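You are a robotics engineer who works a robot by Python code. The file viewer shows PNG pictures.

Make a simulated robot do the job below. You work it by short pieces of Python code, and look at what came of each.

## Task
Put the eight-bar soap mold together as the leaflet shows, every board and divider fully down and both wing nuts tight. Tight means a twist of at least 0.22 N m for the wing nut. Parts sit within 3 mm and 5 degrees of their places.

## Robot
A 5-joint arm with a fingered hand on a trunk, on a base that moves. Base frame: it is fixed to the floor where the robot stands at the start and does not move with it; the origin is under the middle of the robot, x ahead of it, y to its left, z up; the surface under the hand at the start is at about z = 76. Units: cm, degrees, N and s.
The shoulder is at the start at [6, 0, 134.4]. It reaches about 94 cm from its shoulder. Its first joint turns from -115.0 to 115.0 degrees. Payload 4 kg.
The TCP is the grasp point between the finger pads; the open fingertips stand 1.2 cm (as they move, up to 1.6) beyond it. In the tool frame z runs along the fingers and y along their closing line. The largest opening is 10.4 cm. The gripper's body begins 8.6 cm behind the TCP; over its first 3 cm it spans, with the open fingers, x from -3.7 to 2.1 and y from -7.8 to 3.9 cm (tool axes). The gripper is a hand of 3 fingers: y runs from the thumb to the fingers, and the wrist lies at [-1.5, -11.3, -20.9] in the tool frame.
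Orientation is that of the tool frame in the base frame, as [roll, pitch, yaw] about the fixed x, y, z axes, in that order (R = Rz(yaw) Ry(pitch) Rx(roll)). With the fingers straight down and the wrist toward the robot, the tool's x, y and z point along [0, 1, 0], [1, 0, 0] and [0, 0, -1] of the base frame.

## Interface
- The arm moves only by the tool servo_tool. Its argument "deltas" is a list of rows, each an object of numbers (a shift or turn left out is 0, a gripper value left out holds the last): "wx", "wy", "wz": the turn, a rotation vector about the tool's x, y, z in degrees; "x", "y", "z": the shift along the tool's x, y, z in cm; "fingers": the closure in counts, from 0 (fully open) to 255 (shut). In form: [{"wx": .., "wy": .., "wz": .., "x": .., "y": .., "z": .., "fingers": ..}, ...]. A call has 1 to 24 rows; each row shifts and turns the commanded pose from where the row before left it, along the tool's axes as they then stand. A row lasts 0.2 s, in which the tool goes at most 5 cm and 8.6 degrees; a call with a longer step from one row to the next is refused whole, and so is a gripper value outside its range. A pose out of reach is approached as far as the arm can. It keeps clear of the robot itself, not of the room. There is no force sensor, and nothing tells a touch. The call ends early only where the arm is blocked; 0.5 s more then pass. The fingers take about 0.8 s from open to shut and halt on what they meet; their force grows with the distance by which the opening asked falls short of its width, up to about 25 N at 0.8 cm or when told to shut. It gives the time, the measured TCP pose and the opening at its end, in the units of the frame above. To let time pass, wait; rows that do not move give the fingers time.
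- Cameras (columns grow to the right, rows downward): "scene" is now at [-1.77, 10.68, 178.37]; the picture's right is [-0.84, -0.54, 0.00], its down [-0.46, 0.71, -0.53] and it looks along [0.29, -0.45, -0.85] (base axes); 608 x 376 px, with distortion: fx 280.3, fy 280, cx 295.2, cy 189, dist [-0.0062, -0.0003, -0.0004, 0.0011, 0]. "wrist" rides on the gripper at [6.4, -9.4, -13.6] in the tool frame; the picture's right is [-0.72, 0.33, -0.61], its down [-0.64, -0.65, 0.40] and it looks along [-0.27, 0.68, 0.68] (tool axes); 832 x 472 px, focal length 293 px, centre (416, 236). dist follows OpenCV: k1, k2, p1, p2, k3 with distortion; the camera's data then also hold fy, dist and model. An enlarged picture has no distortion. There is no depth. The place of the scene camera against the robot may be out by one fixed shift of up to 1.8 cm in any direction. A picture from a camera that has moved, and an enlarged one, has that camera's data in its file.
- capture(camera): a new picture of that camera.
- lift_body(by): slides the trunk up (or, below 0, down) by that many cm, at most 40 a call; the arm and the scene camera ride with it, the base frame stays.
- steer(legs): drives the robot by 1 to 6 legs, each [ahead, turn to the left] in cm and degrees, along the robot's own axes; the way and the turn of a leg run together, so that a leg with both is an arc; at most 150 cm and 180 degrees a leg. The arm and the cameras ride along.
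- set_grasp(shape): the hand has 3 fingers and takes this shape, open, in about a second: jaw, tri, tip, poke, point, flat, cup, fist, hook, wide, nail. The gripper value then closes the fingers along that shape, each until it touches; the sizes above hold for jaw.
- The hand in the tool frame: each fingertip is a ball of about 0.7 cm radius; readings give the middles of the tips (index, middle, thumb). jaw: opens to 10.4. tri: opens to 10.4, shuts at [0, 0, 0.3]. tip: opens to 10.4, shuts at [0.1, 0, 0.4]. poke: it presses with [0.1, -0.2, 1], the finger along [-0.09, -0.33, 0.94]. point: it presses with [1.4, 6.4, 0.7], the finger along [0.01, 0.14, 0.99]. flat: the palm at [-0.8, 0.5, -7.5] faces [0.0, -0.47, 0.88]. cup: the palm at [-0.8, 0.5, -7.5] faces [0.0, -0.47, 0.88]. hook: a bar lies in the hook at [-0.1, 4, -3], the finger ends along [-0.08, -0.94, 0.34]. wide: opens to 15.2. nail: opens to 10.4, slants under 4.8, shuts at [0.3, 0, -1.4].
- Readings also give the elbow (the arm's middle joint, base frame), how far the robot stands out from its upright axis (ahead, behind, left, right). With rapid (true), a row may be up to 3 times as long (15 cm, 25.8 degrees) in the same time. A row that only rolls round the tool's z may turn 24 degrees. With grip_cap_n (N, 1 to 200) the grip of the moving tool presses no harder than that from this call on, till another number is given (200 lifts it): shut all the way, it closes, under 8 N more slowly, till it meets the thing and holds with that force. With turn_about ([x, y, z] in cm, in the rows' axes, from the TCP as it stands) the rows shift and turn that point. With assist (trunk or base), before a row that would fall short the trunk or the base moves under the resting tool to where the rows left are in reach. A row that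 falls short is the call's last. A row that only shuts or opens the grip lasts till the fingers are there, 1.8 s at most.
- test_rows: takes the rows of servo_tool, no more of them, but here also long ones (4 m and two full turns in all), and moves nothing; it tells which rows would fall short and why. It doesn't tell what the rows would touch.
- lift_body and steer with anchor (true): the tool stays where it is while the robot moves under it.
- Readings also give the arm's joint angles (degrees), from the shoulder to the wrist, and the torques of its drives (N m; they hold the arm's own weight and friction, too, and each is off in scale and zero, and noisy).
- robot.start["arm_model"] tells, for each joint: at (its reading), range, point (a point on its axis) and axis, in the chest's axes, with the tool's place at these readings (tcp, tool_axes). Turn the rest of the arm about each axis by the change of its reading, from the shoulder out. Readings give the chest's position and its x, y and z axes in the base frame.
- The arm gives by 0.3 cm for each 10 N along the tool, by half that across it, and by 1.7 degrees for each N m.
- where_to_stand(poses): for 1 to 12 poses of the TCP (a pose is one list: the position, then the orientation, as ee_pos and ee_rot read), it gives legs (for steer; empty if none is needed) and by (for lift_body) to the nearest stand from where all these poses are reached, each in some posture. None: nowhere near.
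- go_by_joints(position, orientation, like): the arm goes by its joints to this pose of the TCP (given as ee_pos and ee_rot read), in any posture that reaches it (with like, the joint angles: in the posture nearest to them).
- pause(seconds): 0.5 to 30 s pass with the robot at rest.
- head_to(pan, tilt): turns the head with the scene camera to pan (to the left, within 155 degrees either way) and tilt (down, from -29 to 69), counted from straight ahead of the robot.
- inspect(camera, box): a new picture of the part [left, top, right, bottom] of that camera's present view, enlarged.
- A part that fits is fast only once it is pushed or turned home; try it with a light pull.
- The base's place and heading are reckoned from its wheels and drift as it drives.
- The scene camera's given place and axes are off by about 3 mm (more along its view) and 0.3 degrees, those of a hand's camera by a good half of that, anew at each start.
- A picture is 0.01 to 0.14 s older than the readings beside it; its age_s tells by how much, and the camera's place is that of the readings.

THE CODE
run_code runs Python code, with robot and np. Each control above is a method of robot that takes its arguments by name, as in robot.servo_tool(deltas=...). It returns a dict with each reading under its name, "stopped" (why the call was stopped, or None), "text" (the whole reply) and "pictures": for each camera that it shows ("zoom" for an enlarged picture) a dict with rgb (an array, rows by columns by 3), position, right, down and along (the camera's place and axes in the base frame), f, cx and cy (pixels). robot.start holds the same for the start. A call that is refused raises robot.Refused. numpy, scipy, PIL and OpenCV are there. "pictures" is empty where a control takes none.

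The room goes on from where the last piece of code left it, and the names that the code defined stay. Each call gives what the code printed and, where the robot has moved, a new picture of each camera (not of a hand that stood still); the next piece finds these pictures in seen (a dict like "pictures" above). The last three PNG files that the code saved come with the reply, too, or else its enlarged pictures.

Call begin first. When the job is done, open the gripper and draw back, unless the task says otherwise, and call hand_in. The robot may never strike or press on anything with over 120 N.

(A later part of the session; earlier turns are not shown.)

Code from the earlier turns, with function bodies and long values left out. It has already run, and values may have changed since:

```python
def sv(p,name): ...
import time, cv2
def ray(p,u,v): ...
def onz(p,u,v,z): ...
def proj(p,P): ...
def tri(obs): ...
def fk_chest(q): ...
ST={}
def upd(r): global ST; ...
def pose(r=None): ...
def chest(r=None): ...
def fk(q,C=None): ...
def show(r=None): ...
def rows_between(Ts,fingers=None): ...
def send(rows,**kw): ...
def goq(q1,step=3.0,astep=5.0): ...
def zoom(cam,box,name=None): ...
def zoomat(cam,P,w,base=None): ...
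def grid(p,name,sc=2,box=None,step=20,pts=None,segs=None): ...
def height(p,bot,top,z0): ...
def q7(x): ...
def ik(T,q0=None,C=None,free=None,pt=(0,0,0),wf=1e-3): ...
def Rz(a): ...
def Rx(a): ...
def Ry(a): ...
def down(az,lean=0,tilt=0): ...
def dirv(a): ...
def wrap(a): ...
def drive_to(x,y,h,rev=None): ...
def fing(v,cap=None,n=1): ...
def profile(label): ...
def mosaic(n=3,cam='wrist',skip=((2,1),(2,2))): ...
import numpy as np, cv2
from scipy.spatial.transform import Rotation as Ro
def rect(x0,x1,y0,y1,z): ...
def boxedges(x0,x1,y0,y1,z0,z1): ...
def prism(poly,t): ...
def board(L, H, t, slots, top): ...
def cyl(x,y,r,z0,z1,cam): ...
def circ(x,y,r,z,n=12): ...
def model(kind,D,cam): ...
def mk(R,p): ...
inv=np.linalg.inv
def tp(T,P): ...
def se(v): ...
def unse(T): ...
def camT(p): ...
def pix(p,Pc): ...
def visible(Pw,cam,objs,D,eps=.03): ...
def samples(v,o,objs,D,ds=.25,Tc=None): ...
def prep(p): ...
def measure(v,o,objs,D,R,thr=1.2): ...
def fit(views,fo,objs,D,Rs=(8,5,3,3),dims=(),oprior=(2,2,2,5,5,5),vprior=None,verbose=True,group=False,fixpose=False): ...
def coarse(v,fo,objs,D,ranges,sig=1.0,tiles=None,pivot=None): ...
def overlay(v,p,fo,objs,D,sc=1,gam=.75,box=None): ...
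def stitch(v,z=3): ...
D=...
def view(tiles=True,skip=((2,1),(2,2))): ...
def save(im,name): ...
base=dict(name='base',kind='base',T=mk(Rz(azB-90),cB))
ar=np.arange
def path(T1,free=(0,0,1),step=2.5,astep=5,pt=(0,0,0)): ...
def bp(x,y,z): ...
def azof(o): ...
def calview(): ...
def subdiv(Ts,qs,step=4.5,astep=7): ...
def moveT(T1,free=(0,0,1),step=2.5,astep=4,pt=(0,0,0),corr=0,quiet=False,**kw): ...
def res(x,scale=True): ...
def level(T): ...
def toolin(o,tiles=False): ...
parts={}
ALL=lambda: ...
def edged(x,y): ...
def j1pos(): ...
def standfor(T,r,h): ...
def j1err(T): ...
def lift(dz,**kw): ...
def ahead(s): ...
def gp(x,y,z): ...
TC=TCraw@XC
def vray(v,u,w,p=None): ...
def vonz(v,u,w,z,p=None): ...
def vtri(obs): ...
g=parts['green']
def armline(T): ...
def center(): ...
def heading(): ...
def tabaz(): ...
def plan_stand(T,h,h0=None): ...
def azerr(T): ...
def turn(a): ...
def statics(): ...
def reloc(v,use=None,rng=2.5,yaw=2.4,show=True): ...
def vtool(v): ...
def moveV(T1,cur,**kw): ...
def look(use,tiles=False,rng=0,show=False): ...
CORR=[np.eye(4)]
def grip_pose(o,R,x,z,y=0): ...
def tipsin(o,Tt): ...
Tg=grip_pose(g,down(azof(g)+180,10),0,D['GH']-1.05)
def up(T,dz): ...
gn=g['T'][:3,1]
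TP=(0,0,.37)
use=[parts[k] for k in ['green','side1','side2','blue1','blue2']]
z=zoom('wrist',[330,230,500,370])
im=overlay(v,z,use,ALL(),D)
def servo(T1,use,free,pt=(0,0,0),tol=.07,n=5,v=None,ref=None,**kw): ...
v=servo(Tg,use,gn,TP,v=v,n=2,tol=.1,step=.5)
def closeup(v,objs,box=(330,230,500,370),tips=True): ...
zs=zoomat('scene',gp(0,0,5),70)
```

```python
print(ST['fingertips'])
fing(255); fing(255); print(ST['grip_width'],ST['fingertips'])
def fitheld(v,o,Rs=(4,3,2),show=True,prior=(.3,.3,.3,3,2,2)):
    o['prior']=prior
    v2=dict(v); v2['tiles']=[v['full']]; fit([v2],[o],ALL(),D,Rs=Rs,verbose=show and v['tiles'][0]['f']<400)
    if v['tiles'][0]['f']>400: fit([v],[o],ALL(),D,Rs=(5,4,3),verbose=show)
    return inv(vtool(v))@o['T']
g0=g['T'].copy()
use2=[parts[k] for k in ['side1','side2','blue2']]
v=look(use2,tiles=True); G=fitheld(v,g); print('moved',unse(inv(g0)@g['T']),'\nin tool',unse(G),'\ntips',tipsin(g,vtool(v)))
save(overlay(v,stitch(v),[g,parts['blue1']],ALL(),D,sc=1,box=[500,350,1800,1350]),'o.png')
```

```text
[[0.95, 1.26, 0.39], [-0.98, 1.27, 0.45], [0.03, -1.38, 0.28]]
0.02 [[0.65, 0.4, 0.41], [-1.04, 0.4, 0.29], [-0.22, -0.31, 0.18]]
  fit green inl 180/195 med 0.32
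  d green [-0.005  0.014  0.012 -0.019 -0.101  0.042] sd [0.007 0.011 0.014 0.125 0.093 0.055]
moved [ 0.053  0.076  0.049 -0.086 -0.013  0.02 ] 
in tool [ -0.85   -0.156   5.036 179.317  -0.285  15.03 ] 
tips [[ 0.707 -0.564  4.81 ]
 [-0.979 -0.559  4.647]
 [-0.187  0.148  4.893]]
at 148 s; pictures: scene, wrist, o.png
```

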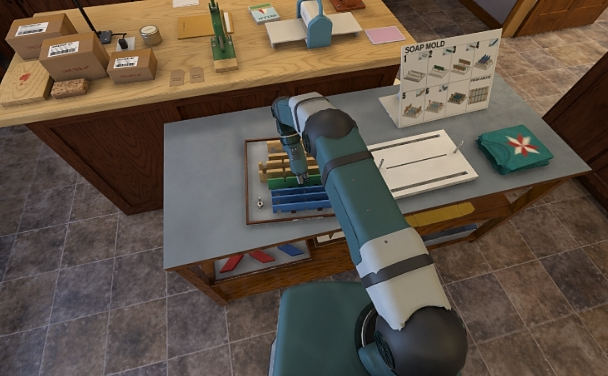

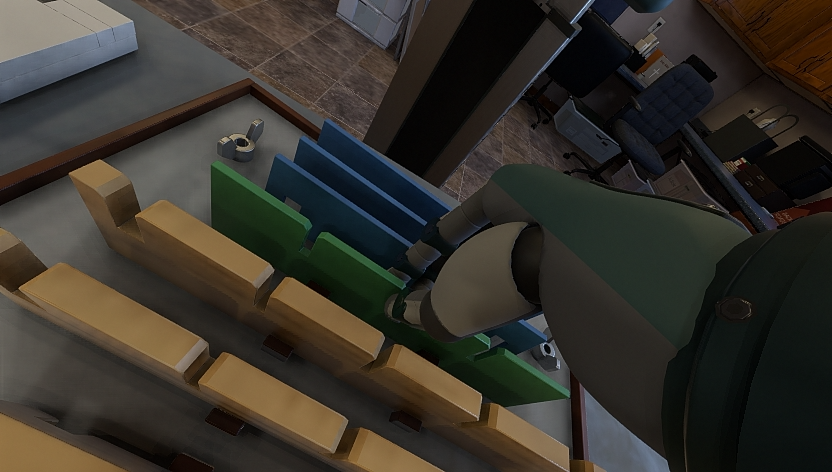

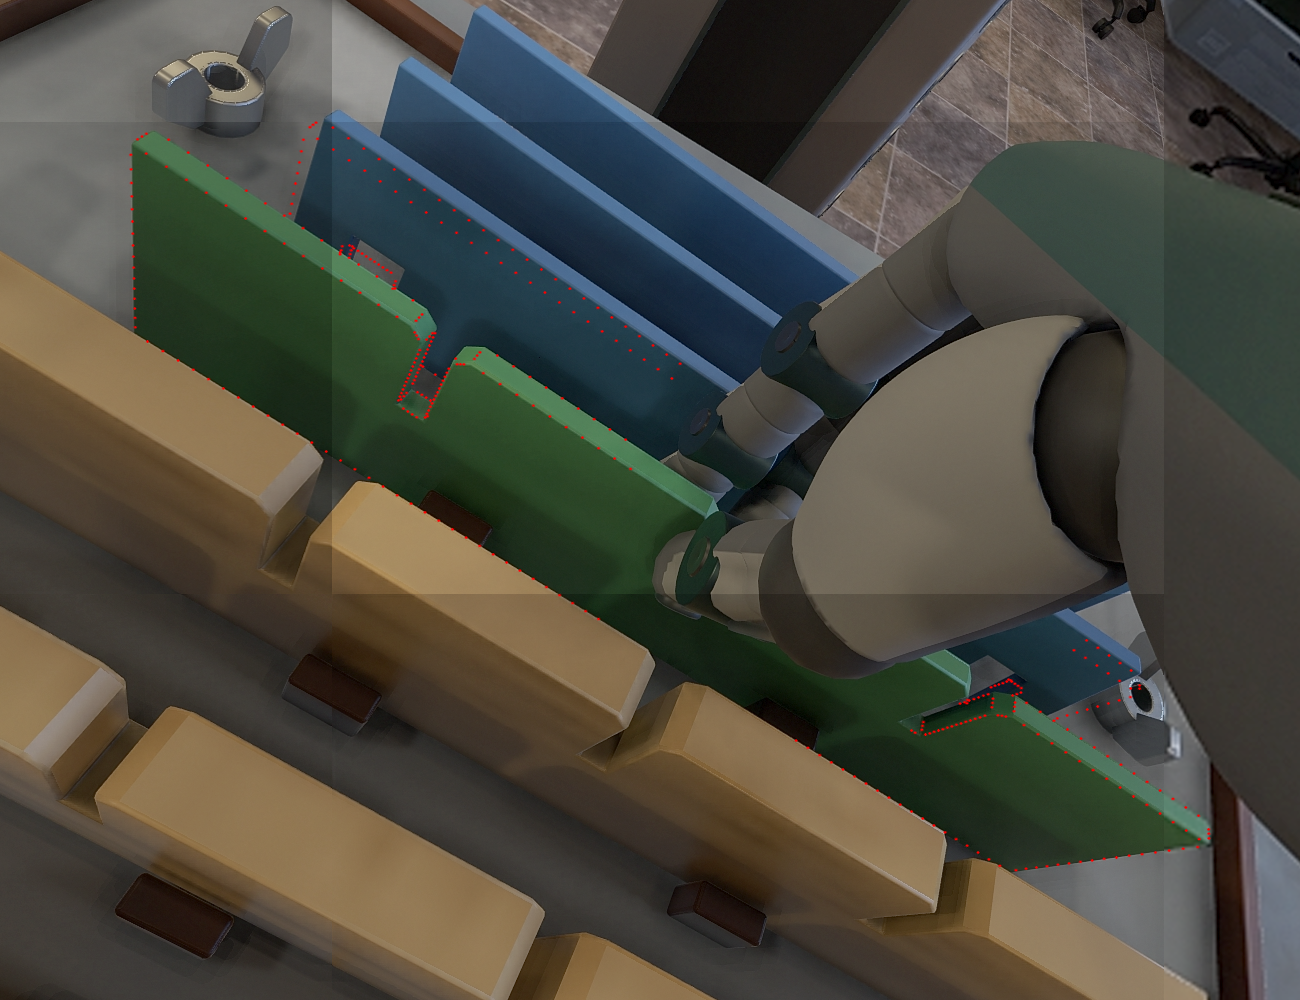

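```python
held=g
lift(1.8,free=gn,pt=TP,step=.4)
v=look(use2); g['T']=vtool(v)@G; G1=fitheld(v,g); print(unse(inv(G)@G1))
lift(8,free=gn,pt=TP,step=1.2)
v=look(use2,tiles=True); g['T']=vtool(v)@G1; G2=fitheld(v,g); print(unse(inv(G)@G2), ST['fingertips'], ST['grip_width'])
save(np.vstack([closeup(v,[g]),overlay(v,v['full'],[g,parts['blue1']],ALL(),D)]),'o.png')
```

```text
move err [ 0.08 -0.06 -0.03] ori [ 0.12 -0.19  0.32] q [ -23.5   72.6   55.6   89.7 -164.7]
  fit green inl 76/215 med 1.11
  d green [ 0.068  0.157  0.188  0.973  1.023 -0.631] sd [0.039 0.065 0.076 0.752 0.631 0.412]
[ 0.068  0.157  0.188  0.973  1.023 -0.631]
  move err [-0.11 -0.04 -0.03] ori [ 0.09 -0.05 -0.  ] q [ -23.5   63.4   59.9   94.6 -164.7]
  fit green inl 34/189 med 1.78
  d green [-0.02  -0.031 -0.007 -0.407  0.084  0.122] sd [0.018 0.028 0.028 0.335 0.343 0.211]
[ 0.032  0.049  0.018  0.13   1.856 -0.124] [[0.37, -0.03, 0.25], [-1.04, 0.28, 0.19], [-0.15, -0.38, 0.16]] 0.02
at 152 s; pictures: scene, wrist, o.png
```

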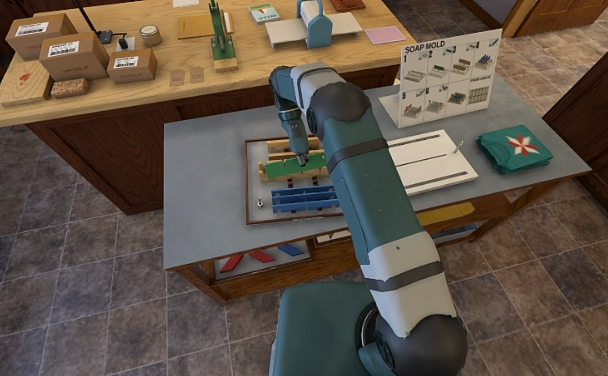

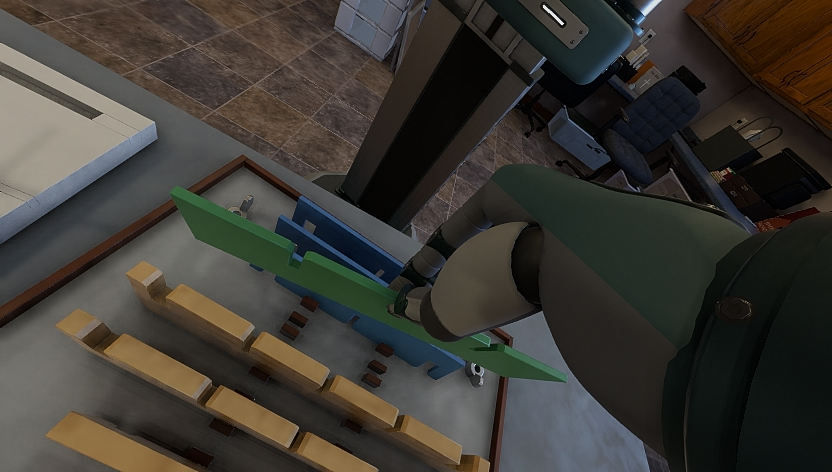

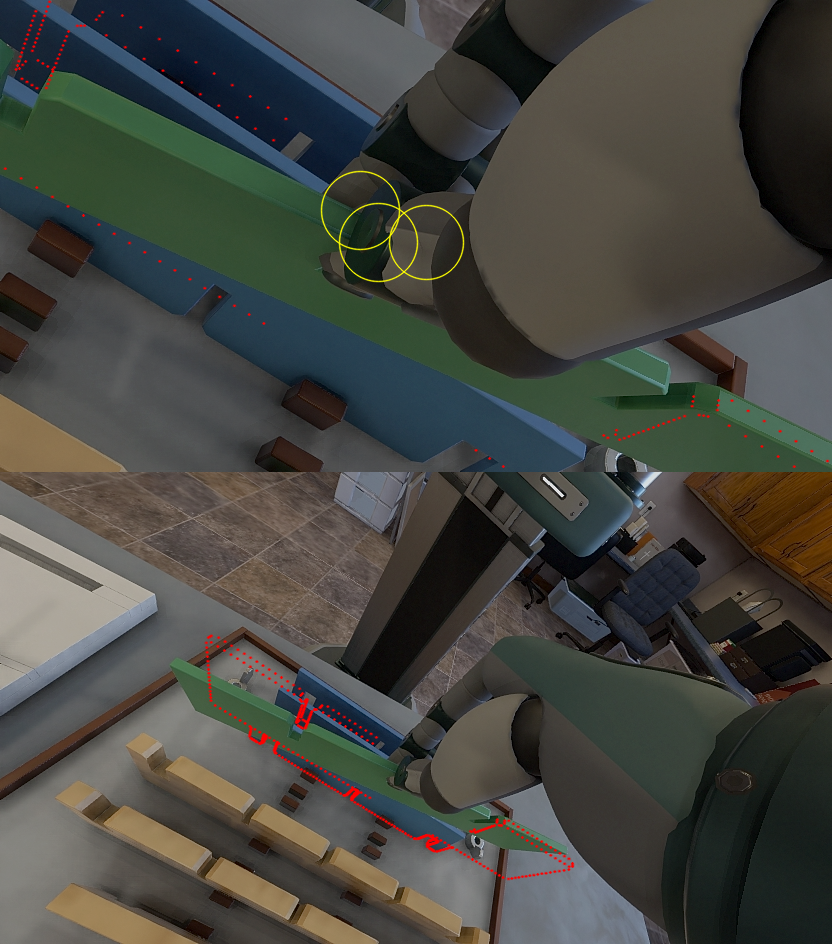

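```python
def findheld(v,o,Gp,big=True,piv=None):
    o['T']=vtool(v)@Gp
    if piv is None: piv=mk(o['T'][:3,:3],tp(vtool(v),TP)[0])
    if big: coarse(v,[o],[o],D,[ar(-.4,.41,.2),ar(-.4,.41,.2),ar(-.4,.41,.2),ar(-24,25,3),ar(-8,8.1,1),ar(-12,12.1,1)],sig=1.5,pivot=piv)
    piv=mk(o['T'][:3,:3],piv[:3,3])
    coarse(v,[o],[o],D,[ar(-.2,.21,.1),ar(-.2,.21,.1),ar(-.2,.21,.1),ar(-3,3.1,1.5),ar(-1,1.1,.5),ar(-1,1.1,.5)],sig=.8,pivot=piv)
    return fitheld(v,o)
t0=time.time(); G2=findheld(v,g,G); print(time.time()-t0, unse(inv(G)@G2)); print(tipsin(g,vtool(v)))
save(overlay(v,stitch(v),[g],[g],D,sc=1,box=[450,450,1800,1250]),'o.png')
zs=zoomat('scene',g['T'][:3,3]+[0,0,5],70); save(grid(zs,None,1.5,step=0),'o2.png')
```

```text
coarse [  0.    0.4   0.  -12.   -1.    8. ] score 2.42
  coarse [ 0.   0.1  0.2  0.  -0.5  0. ] score 3.73
  fit green inl 182/189 med 0.21
  d green [ 0.009  0.004 -0.003 -0.021 -0.091 -0.024] sd [0.009 0.009 0.018 0.101 0.118 0.034]
43.92816233634949 [  0.183  -0.493   0.174 -12.112  -1.337   8.025]
[[ 0.311 -0.683  4.707]
 [-1.121 -0.751  4.525]
 [-0.161 -0.271  4.802]]
at 152 s; pictures: o.png, o2.png
```

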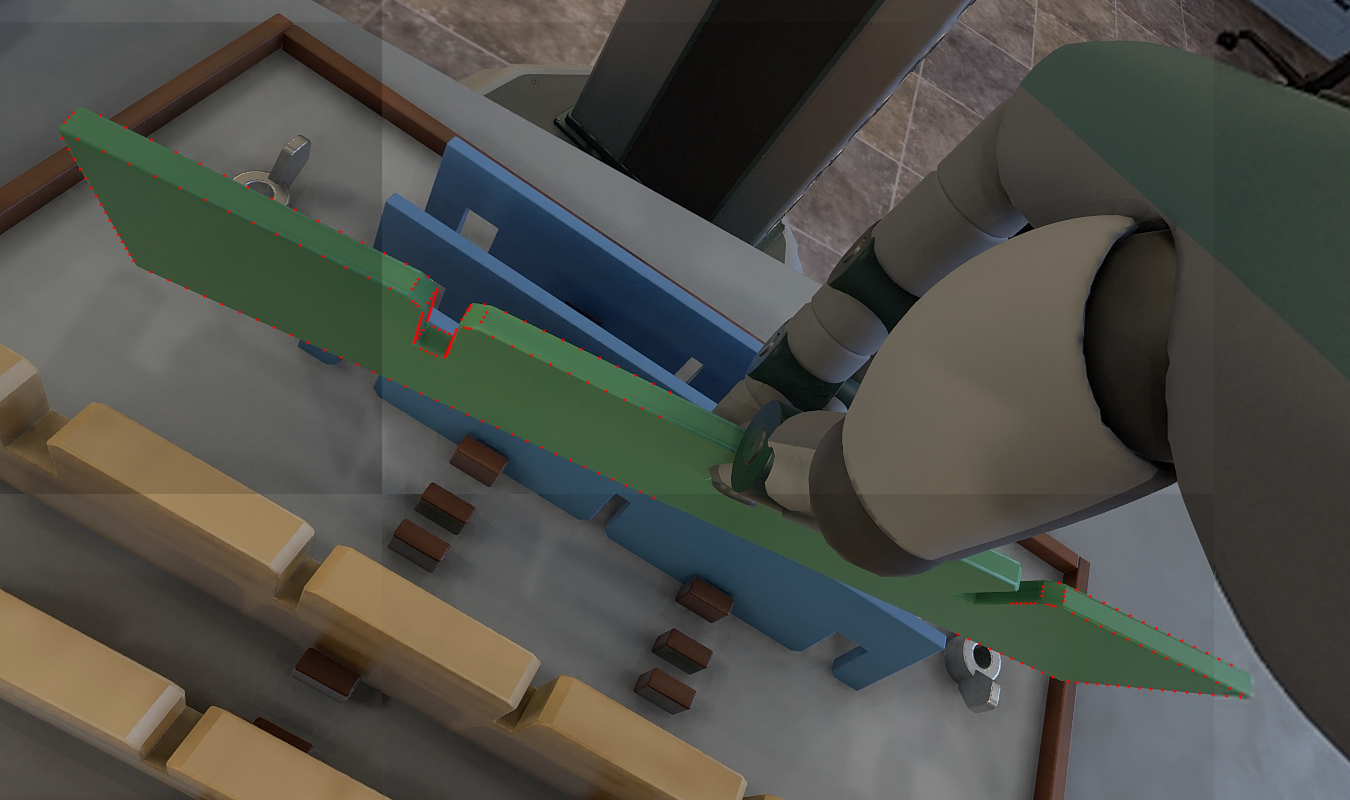

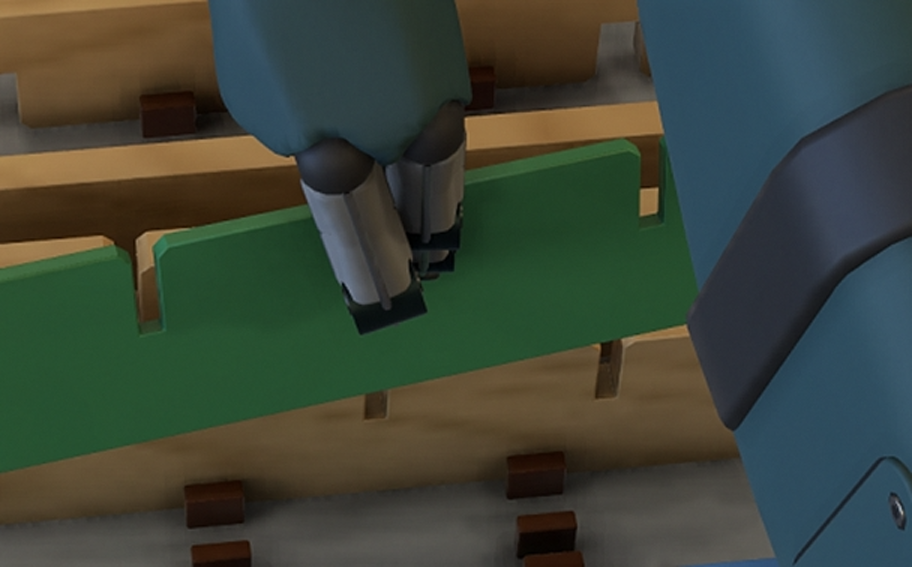

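```python
for dt in (2,5):
    upd(robot.pause(seconds=dt))
    v=look(use2,tiles=True); g['T']=vtool(v)@G2; G3=fitheld(v,g,show=False); print(dt,unse(inv(G2)@G3),ST['fingertips'])
for nm in ['blue1']:
    o=parts[nm]; T0=o['T'].copy(); coarse(v,[o],ALL(),D,[ar(-.2,.21,.1),ar(-.2,.21,.1),0,ar(-8,8.1,1),0,0]); fit([v],[o],ALL(),D,Rs=(6,4,3)); print(nm,unse(inv(T0)@o['T']))
# rack clips
z=zoom('wrist',[270,280,420,400]); save(grid(z,None,1.5,step=40),'o.png'); zclip=z; vclip=v
```

```text
2 [ 0.189  0.059 -0.025  1.533 -0.933 -0.481] [[0.57, 0.0, 0.23], [-1.12, 0.42, 0.18], [-0.16, -0.36, 0.23]]
5 [ 0.203  0.044 -0.022  1.404 -0.963 -0.687] [[0.57, 0.0, 0.23], [-1.12, 0.42, 0.18], [-0.16, -0.36, 0.23]]
  coarse [0. 0. 0. 6. 0. 0.] score 2.91
  fit blue1 inl 120/135 med 0.30
  d blue1 [-0.007  0.029 -0.031  0.405  0.042 -0.028] sd [0.015 0.024 0.044 0.386 0.167 0.113]
blue1 [-0.007  0.033 -0.028  6.405  0.044 -0.025]
at 159 s; pictures: scene, wrist, o.png
```

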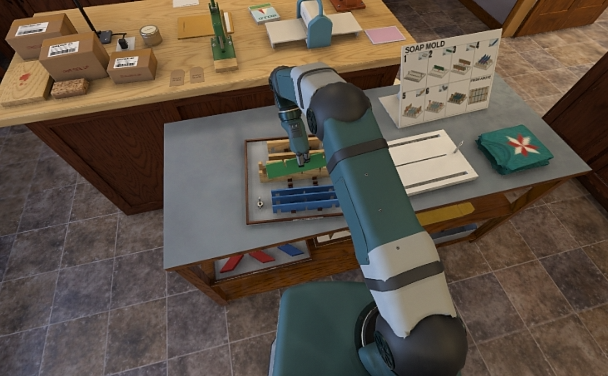

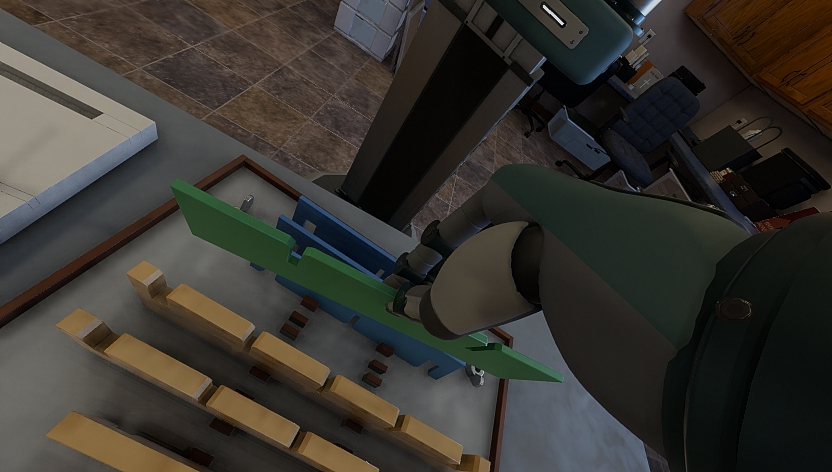

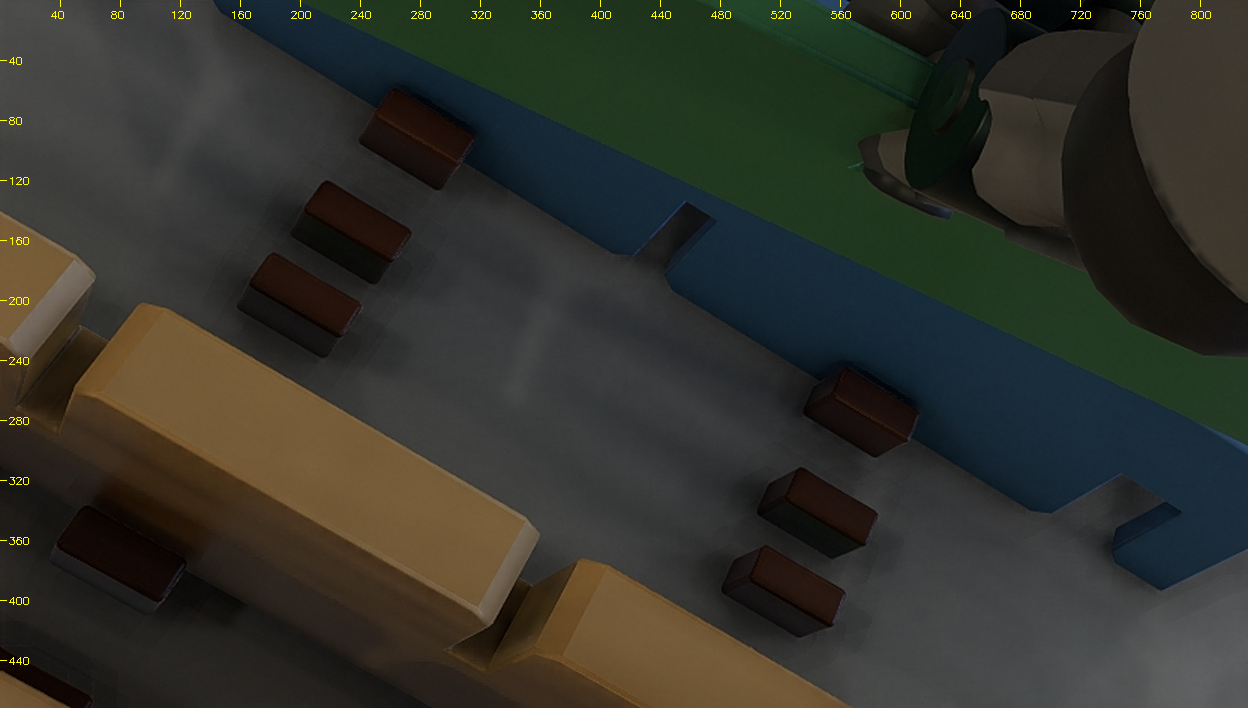

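```python
G=G3
def tgt(o,x=0,y=0,z=0,rz=0,rx=0,ry=0): return base['T']@se([x,y,z,0,0,rz])@se([0,0,0,rx,ry,0])
for rx in (0,-10,10):
    Tt=tgt(g,z=0,rx=rx)@inv(G); w,d,n=armline(Tt); h=tabaz()-55
    s_,r_,ed=plan_stand(Tt,h,h0=tabaz()-90); c=center()+s_*dirv(tabaz()-90)
    print(rx,'az',np.degrees(np.arctan2(d[1],d[0]))-tabaz(),s_,r_,ed,ik(Tt,q0=[-70,70,0,55,0,85,-160],C=mk(Rz(h),[c[0],c[1],116.4])))
```

```text
0 az 4.649954221312633 40.20306994770267 60.30742890434695 41.86189317667531 (array([ -59.646,   64.282,    0.   ,   69.727,    0.   ,   73.134, -165.746]), np.float64(1.9696720822434463e-06), array([-0.003,  0.001,  0.002]))
-10 az 3.7675598506515904 39.49293305134728 64.87437100671815 41.86189317667531 (array([ -58.763,   75.032,    0.   ,   50.224,    0.   ,   91.871, -166.784]), np.float64(2.31259437181113e-06), array([-0.002,  0.001,  0.002]))
10 az 6.623446420013266 41.819158195953484 55.634857902923656 41.8618931766753 (array([ -61.619,   56.745,    0.   ,   84.308,    0.   ,   56.12 , -163.624]), np.float64(1.4616044731867989e-06), array([-0.003,  0.001,  0.001]))
at 159 s; pictures: none, as the robot has not moved
```

```python
def trunk(by):
    r=upd(robot.lift_body(by=float(by))); 
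    if r['stopped']: print('STOPPED',r['stopped'])
def swing(j1):
    q=list(ST['joint angles']); q[0]=j1; return goq(q,step=2.5,astep=4)
trunk(9)
T=pose(); d_=T[:3,3]-j1pos(); d_[2]=0; T[:3,3]-=5*d_/np.linalg.norm(d_); moveT(T)
Tt=tgt(g,rx=0)@inv(G); h=tabaz()-55
turn(tabaz()-90-heading()); ahead(plan_stand(Tt,h)[0]); turn(h-heading()); print(azerr(Tt))
qq,e,eo=ik(up(Tt,13),q0=[-60,60,0,65,0,80,-165],free=[0,0,1]); print(qq,e,eo)
q=np.array(ST['joint angles']); swing(qq[0]); goq(qq,step=2); trunk(-3)
v=view(); g['T']=vtool(v)@G; Gn=fitheld(v,g); print(unse(inv(G)@Gn))
reloc(v,[base],rng=3,yaw=3); g['T']=vtool(v)@Gn; G=Gn
Tt=tgt(g,rx=0)@inv(G); print(azerr(Tt),unse(inv(base['T'])@g['T']))
upd(robot.head_to(pan=45,tilt=58))
save(overlay(v,stitch(v),[base,g],ALL(),D,sc=.7,box=[0,0,1800,1416]),'o.png')
```

```text
move err [-0.13 -0.18  0.1 ] ori [ 0.04 -0.14  0.02] q [ -23.7   54.7   77.3   85.8 -164.5]
  turned -70.57 [-13.47, -20.63, -114.0] None
  drove 40.21 [-29.23, -56.51, -113.6] None
  turned 35.91 [-28.67, -56.07, -77.0] None
(np.float64(-1.3353851783117303), np.float64(-1.4223317951290528), np.float64(61.01524389106209))
[ -57.754   60.802    0.      68.988    0.      77.342 -165.764] 1.820994597196837e-09 [ 0.    -0.    -1.519]
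  fit green inl 176/189 med 0.24
  d green [ 0.005  0.007  0.001  0.039 -0.08  -0.01 ] sd [0.009 0.009 0.02  0.102 0.113 0.034]
[ 0.029 -0.052  0.006 -0.962 -0.14  -0.405]
  coarse [-1.25 -0.5   0.    0.    0.    0.  ] score 2.82
  coarse [ 0.2 -0.1 -0.3  0.   0.  -0.2] score 4.24
  fit base inl 325/331 med 0.04
  d base [-0.039  0.017 -0.012  0.056  0.125 -0.083] sd [0.008 0.004 0.012 0.063 0.063 0.021]
  reloc shift [-1.09 -0.58 -0.31 -0.   -0.   -0.28]
(np.float64(-0.23797561802099634), np.float64(-0.24946938021889917), np.float64(60.06270948848953)) [ 0.736  0.545 10.213 -1.127  0.092 -1.204]
at 177 s; pictures: scene, wrist, o.png
```

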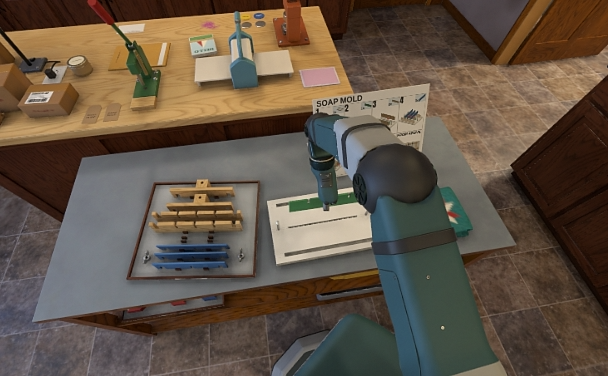

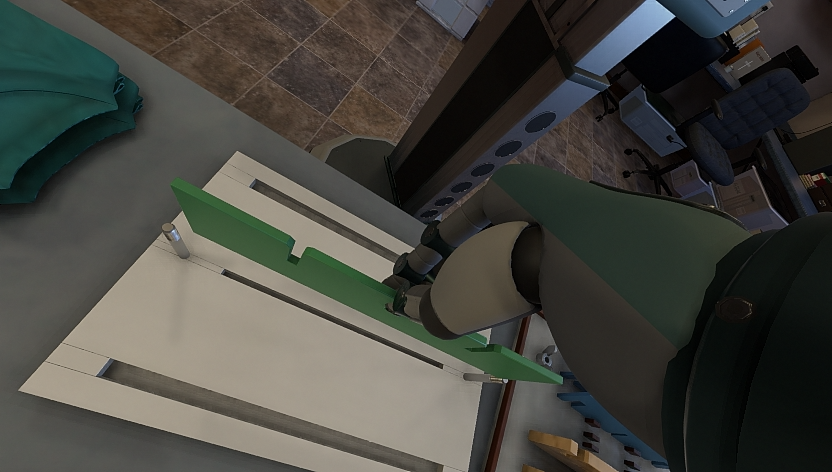

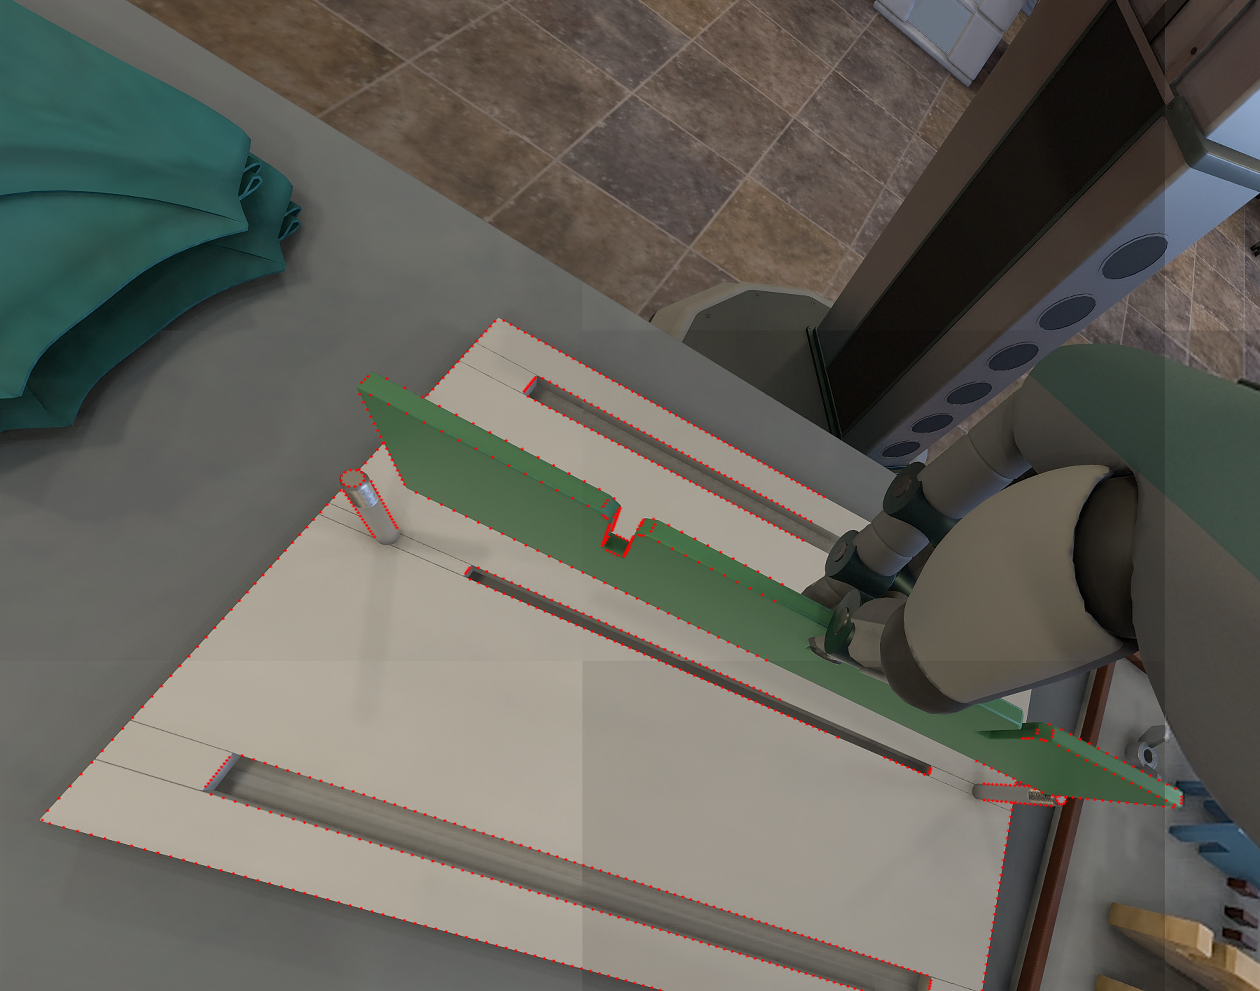

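```python
TILES=[(0,1),(1,1),(1,2),(0,2)]
def tiles_(ij): return [zoom('wrist',[i*832/3,j*472/3,(i+1)*832/3,(j+1)*472/3]) for i,j in ij]
HALF=dict(green=D['GL']/2,side=D['SL']/2,blue=D['BL']/2,end=D['EL']/2)
def obs(use,big=True,ij=None,quiet=False,wide=False):
    global G
    v=look(use,tiles=tiles_(ij or TILES) if big else False)
    o=held; o['T']=vtool(v)@G
    if wide:
        piv=mk(o['T'][:3,:3],tp(vtool(v),TP)[0])
        coarse(v,[o],ALL(),D,[ar(-.2,.21,.2),ar(-.2,.21,.2),ar(-.6,.61,.2),ar(-9,9.1,1.5),ar(-3,3.1,1),ar(-3,3.1,1)],sig=1.,pivot=piv)
    Gn=fitheld(v,o,show=False); dG=unse(inv(G)@Gn); G=Gn
    M=inv(base['T'])@o['T']; L=HALF[o['kind']]; E=tp(M,[[-L,0,0],[0,0,0],[L,0,0]])
    Ms=[m for m in measure(v,o,ALL(),D,3)]; n=sum(len(m['I']) for m in Ms); nt=sum(m['ntot'] for m in Ms)
    if not quiet: print('  obs c',E[1].round(3),'ends',E[0].round(2),E[2].round(2),'rot',Ro.from_matrix(M[:3,:3]).as_euler('xyz',degrees=True).round(2),'dG',dG.round(2),'%d/%d'%(n,nt))
    return v
def moveB(Tb,v,free,**kw):
    """move the held part, seen in v, to pose Tb"""
    return moveV(Tb@inv(G),vtool(v),free=free,pt=tuple(G[:3,3]),quiet=True,**kw)
def servoB(Tb,use,free,v=None,tol=(.04,.04,.06),otol=.15,n=5,**kw):
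    for i in range(n+1):
        if v is None or i>0: v=obs(use)
        Rr=base['T'][:3,:3]; e=Rr.T@(held['T'][:3,3]-Tb[:3,3]); eo=Rr.T@Ro.from_matrix(held['T'][:3,:3]@Tb[:3,:3].T).as_rotvec(degrees=True)
        if ((np.abs(e)<tol).all() and abs(eo[2])<otol) or i==n: print('  servoB done',e.round(3),eo.round(2)); return v
        moveB(Tb,v,free,**kw)
bn=base['T'][:3,1]
moveB(tgt(g,z=3,rx=-10),v,bn,step=1.5)
v=servoB(tgt(g,z=1,rx=-10),[base],bn,n=3); show()
save(overlay(v,stitch(v),[base,g],ALL(),D,sc=1,box=[350,450,1800,1350]),'o.png')
```

```text
obs c [-0.028  0.058  2.837] ends [-12.14   0.1    2.77] [12.08  0.02  2.91] rot [-9.82 -0.33 -0.18] dG [ 0.01 -0.    0.   -0.1  -0.04 -0.02] 190/190
  obs c [0.076 0.01  0.934] ends [-12.03   0.06   0.86] [12.18 -0.04  1.01] rot [-9.95 -0.35 -0.24] dG [ 0.    0.   -0.01  0.04 -0.05 -0.02] 190/190
  obs c [-0.019  0.041  0.993] ends [-12.13  -0.03   1.  ] [12.09  0.11  0.98] rot [-10.3    0.04   0.34] dG [-0.   -0.    0.   -0.04  0.01  0.01] 190/190
  obs c [-0.044 -0.056  1.035] ends [-12.15  -0.09   1.  ] [12.06 -0.02  1.07] rot [-10.26  -0.17   0.15] dG [ 0.   -0.    0.01 -0.04 -0.03 -0.01] 190/190
  servoB done [-0.044 -0.056  0.035] [-0.26 -0.17  0.15]
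t 180.2 pos [22.02, -81.48, 84.31] rot [-178.6, -7.8, -119.3] w 0.02 q [-58.5, 81.4, 0.0, 46.1, 0.0, 88.7, -167.0] tq [-0.65, -21.67, 0.11, -4.71, 0.0, 0.66, 0.08] base [-28.67, -56.08, -77.0] chest [-28.87, -56.2, 122.49] stopped None
at 180 s; pictures: scene, wrist, o.png
```

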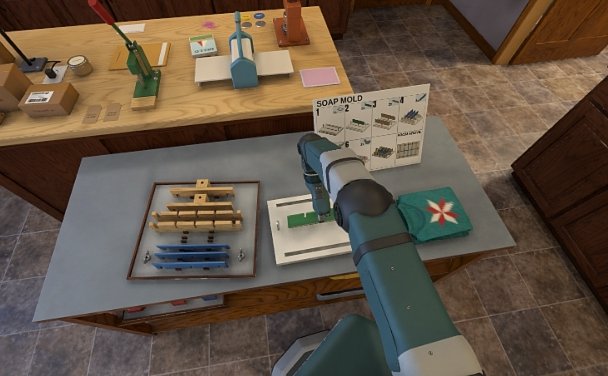

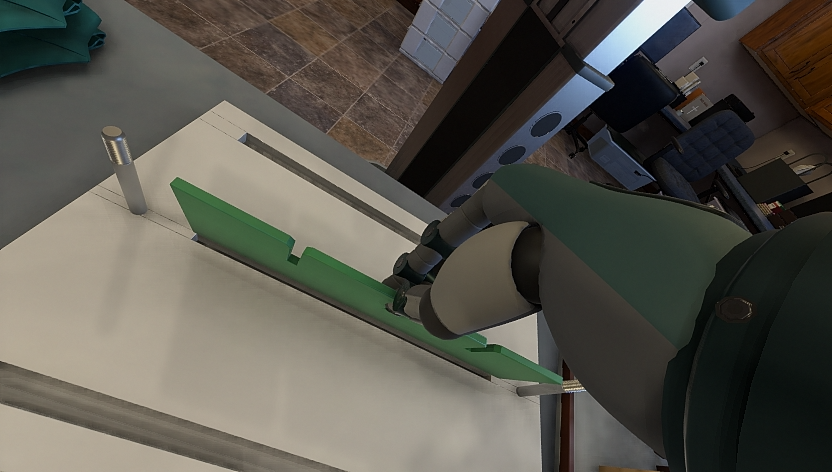

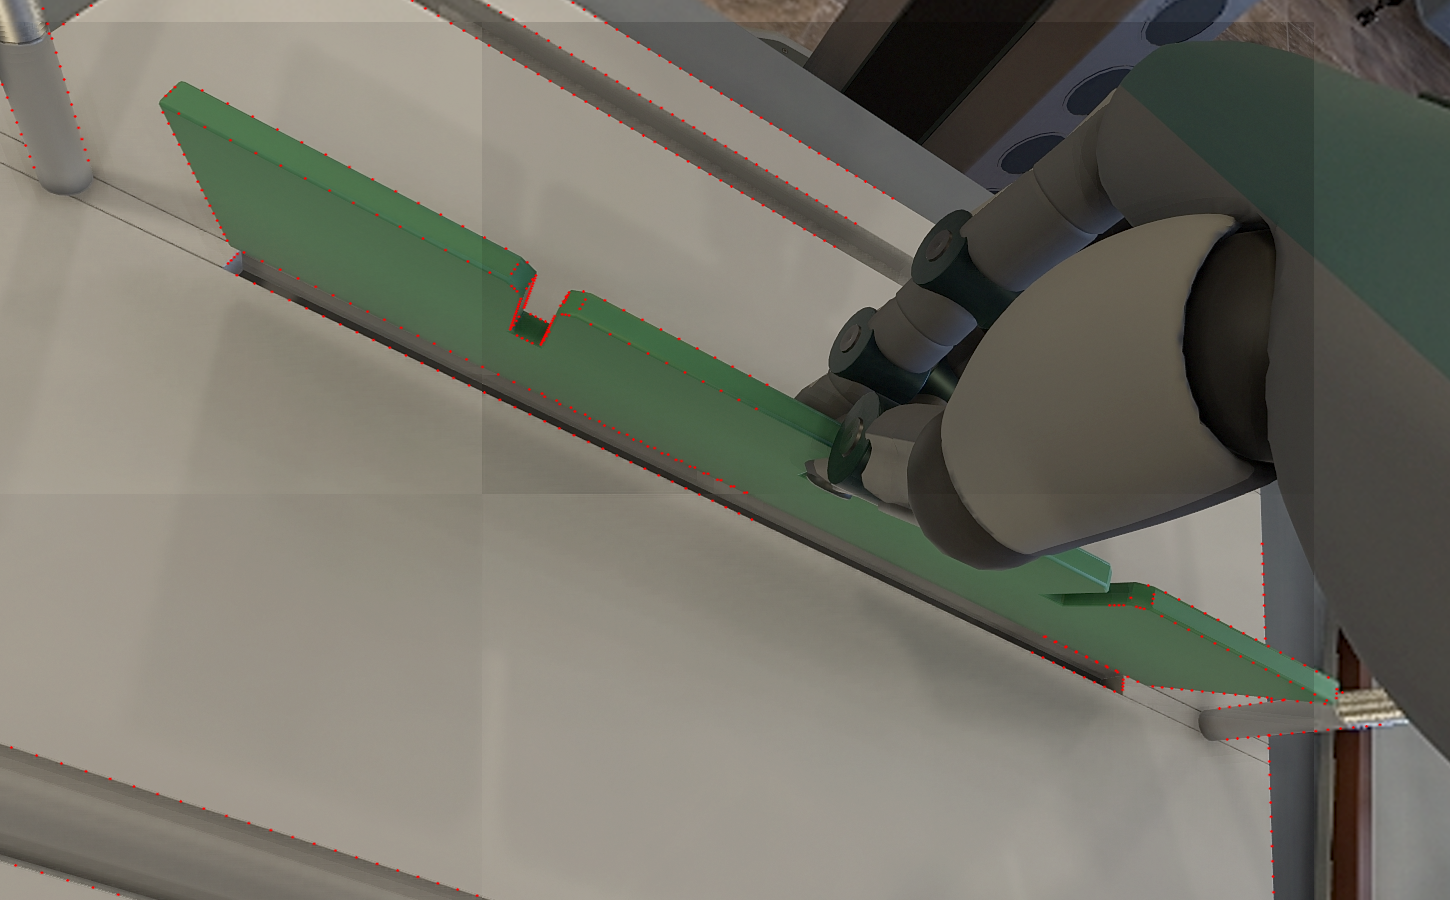

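```python
def blend(Tb,gain):
    d=unse(inv(held['T'])@Tb); gp_=np.r_[[gain if abs(a)<.25 else 1-(1-gain)*.25/abs(a) for a in d[:3]],[gain if abs(a)<.8 else 1 for a in d[3:]]]
    return held['T']@se(d*gp_)
def servoB(Tb,use,free,v=None,tol=(.04,.04,.06),otol=.15,n=5,gain=.6,**kw):
    for i in range(n+1):
        if v is None or i>0: v=obs(use)
        Rr=base['T'][:3,:3]; e=Rr.T@(held['T'][:3,3]-Tb[:3,3]); eo=Rr.T@Ro.from_matrix(held['T'][:3,:3]@Tb[:3,:3].T).as_rotvec(degrees=True)
        if ((np.abs(e)<tol).all() and abs(eo[2])<otol) or i==n: print('  servoB done',e.round(3),eo.round(2)); return v
        moveB(blend(Tb,gain),v,free,**kw)
def nudge(x=0,y=0,z=0,rx=0,ry=0,rz=0,free=None,step=.25,pt=None,**kw):
    """shift the held part (or tool point) along the base's axes"""
    Rb=base['T'][:3,:3]; T=pose(); pt=G[:3,3] if pt is None else np.array(pt,float); p=tp(T,pt)[0]
    R=Rb@Ro.from_rotvec([rx,ry,rz],degrees=True).as_matrix()@Rb.T@T[:3,:3]
    return moveT(mk(R,p+Rb@[x,y,z]-R@pt),free=FREE[0] if free is None else free,pt=tuple(pt),step=step,astep=2,quiet=True,**kw)
FREE=[bn]
v=servoB(tgt(g,y=-.1,z=.2,rx=-10),[base],bn,v=v,n=4,tol=(.035,.06,.06),otol=.2,step=.3)
```

```text
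obs c [ 0.071 -0.121  0.473] ends [-12.04  -0.1    0.42] [12.18 -0.14  0.53] rot [-9.96 -0.27 -0.11] dG [ 0.    0.   -0.    0.03  0.01 -0.01] 190/190
  obs c [ 0.057 -0.079  0.315] ends [-12.05  -0.05   0.27] [12.16 -0.11  0.36] rot [-9.83 -0.22 -0.16] dG [-0.    0.01  0.    0.11  0.06 -0.04] 189/189
  obs c [-0.056 -0.075  0.178] ends [-12.16  -0.03   0.17] [12.05 -0.12  0.19] rot [-8.95 -0.06 -0.22] dG [-0.02  0.08 -0.02  0.87  0.22 -0.06] 188/188
  obs c [-0.051 -0.061  0.102] ends [-12.16  -0.03   0.1 ] [12.06 -0.09  0.11] rot [-9.27 -0.03 -0.14] dG [-0.    0.05 -0.01  0.47  0.01 -0.01] 184/189
  servoB done [-0.051  0.039 -0.098] [ 0.73 -0.03 -0.14]
at 183 s; pictures: scene, wrist, 379_zoom.png, 380_zoom.png, 381_zoom.png
```

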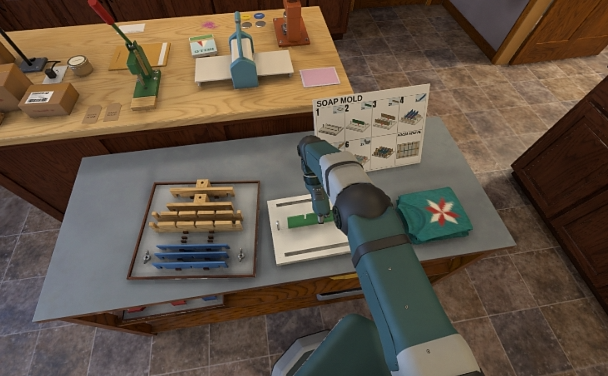

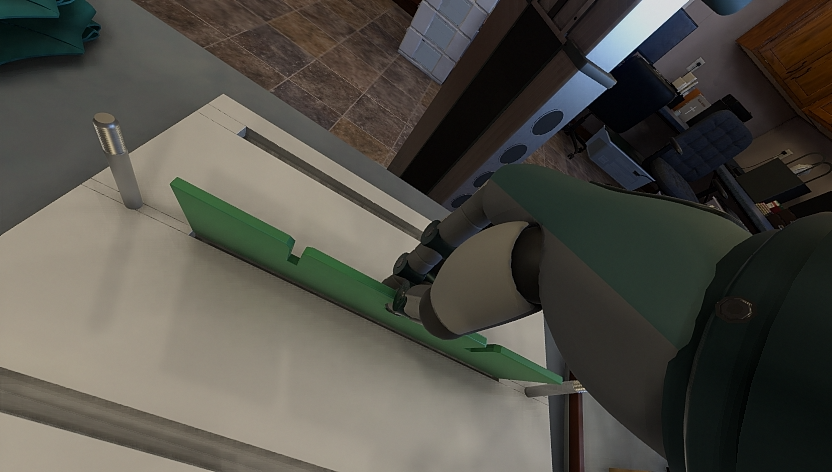

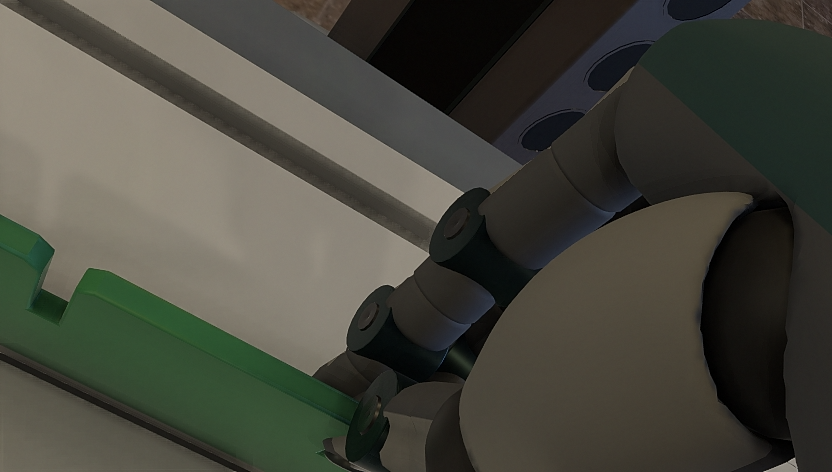

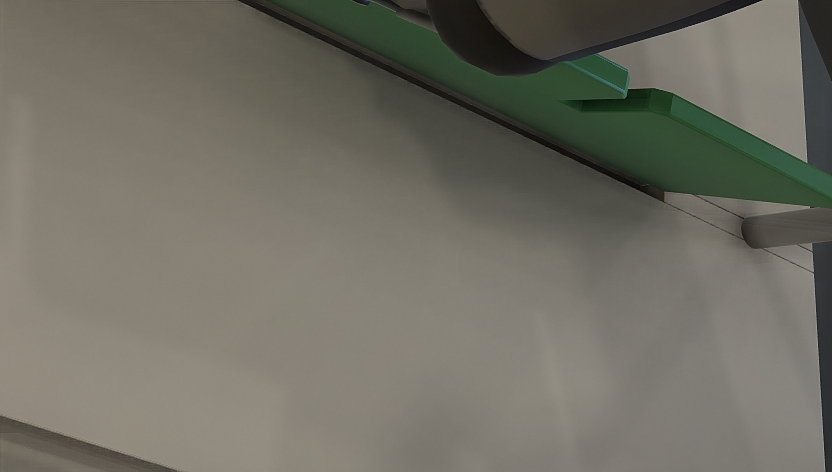

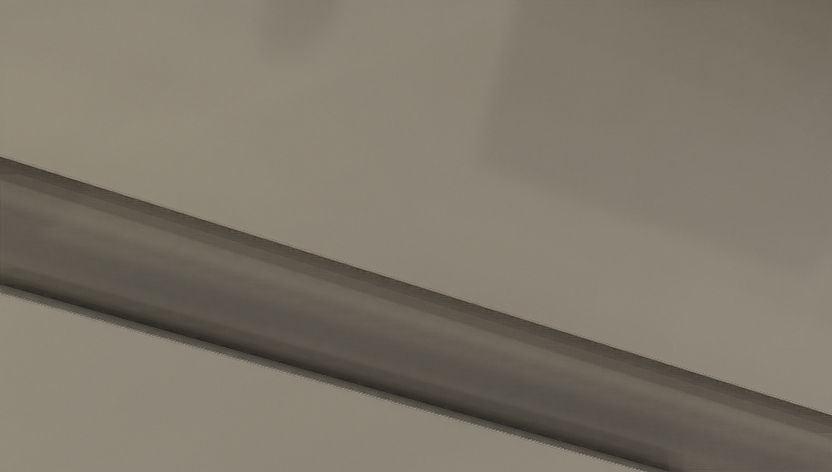

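```python
def ends(v,o,name='o.png',w=60):
    L=HALF[o['kind']]; ims=[]
    for s_ in (1,-1):
        u,w_=pix(v['full'],tp(inv(v['Tc'])@o['T'],[s_*L,0,0.3]))[0]; h_=w*472/832
        u=np.clip(u,w/2,832-w/2); w_=np.clip(w_,h_/2,472-h_/2)
        z=zoom('wrist',[u-w/2,w_-h_/2,u+w/2,w_+h_/2]); ims.append(overlay(v,z,[o,base],ALL(),D))
    save(np.vstack(ims),name)
nudge(x=.03,y=.05,z=-.1); v=obs([base])
nudge(y=.08,z=-.1); v=obs([base]); ends(v,g)
```

```text
obs c [ 0.041 -0.105  0.08 ] ends [-12.07  -0.11   0.02] [12.15 -0.1   0.14] rot [-11.11  -0.28   0.01] dG [ 0.03 -0.15  0.03 -1.58 -0.32  0.1 ] 188/190
  obs c [ 0.031 -0.066  0.033] ends [-12.08  -0.07  -0.02] [12.14 -0.06  0.09] rot [-11.05  -0.27   0.02] dG [-0.   -0.    0.   -0.02  0.    0.01] 184/185
at 184 s; pictures: scene, wrist, o.png
```

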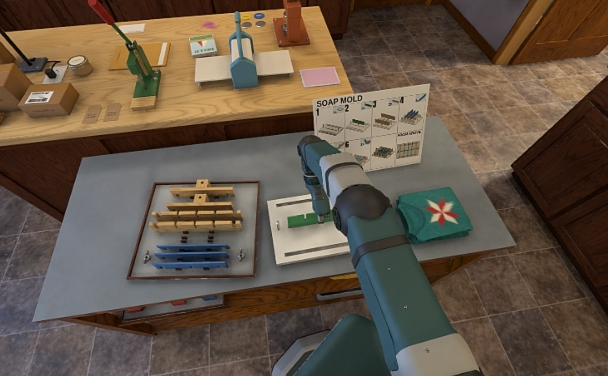

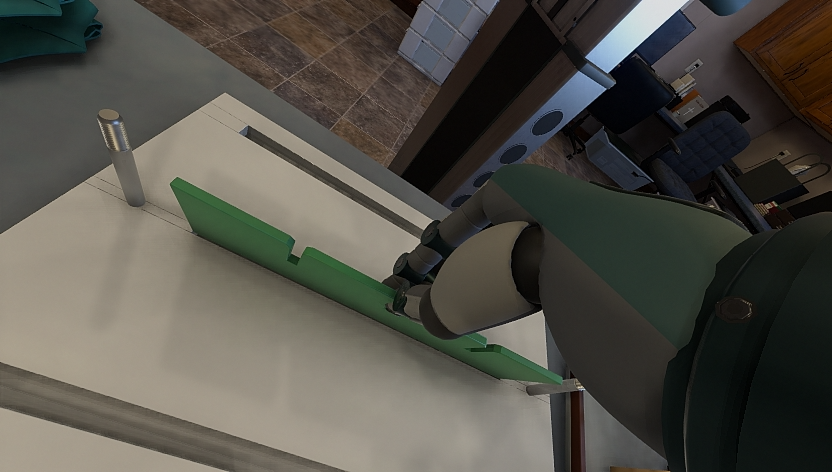

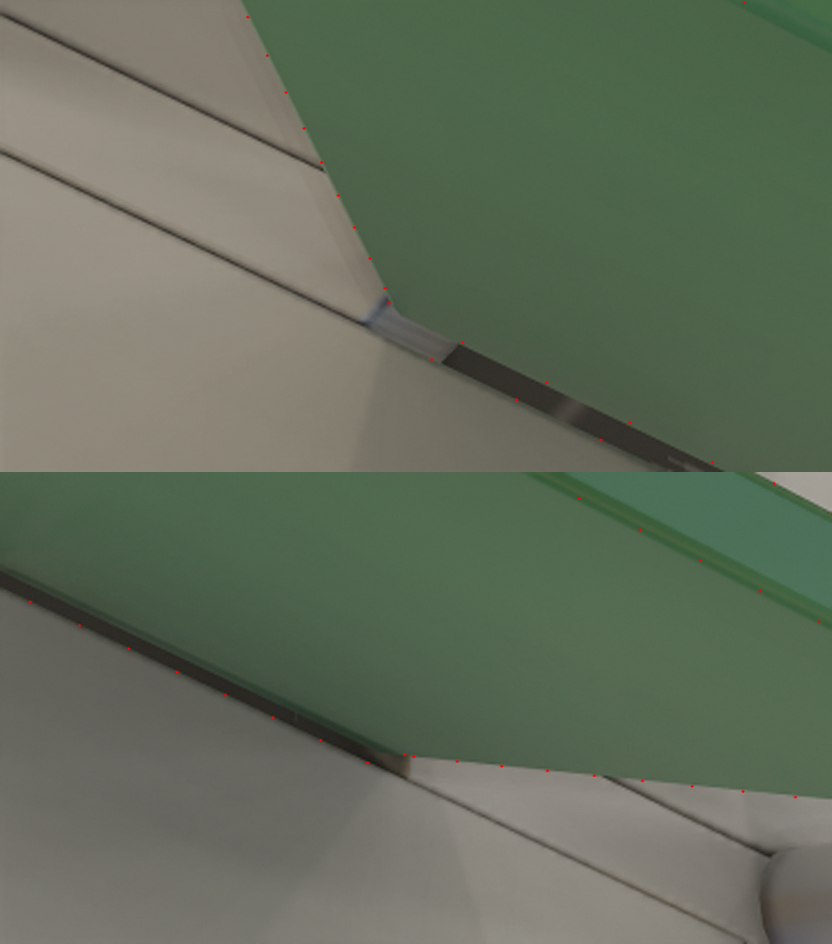

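```python
nudge(y=.07,z=-.1); v=obs([base])
nudge(y=.03,z=-.15); v=obs([base]); ends(v,g)
```

```text
obs c [ 0.023 -0.008 -0.067] ends [-12.08  -0.01  -0.13] [12.13 -0.   -0.  ] rot [-11.1   -0.3    0.03] dG [ 0.   -0.    0.01 -0.04 -0.02 -0.  ] 169/170
  obs c [ 0.018 -0.012 -0.165] ends [-12.09  -0.02  -0.23] [12.13 -0.   -0.1 ] rot [-11.5   -0.32   0.04] dG [ 0.   -0.03  0.   -0.37 -0.02  0.  ] 171/171
at 185 s; pictures: scene, wrist, o.png
```

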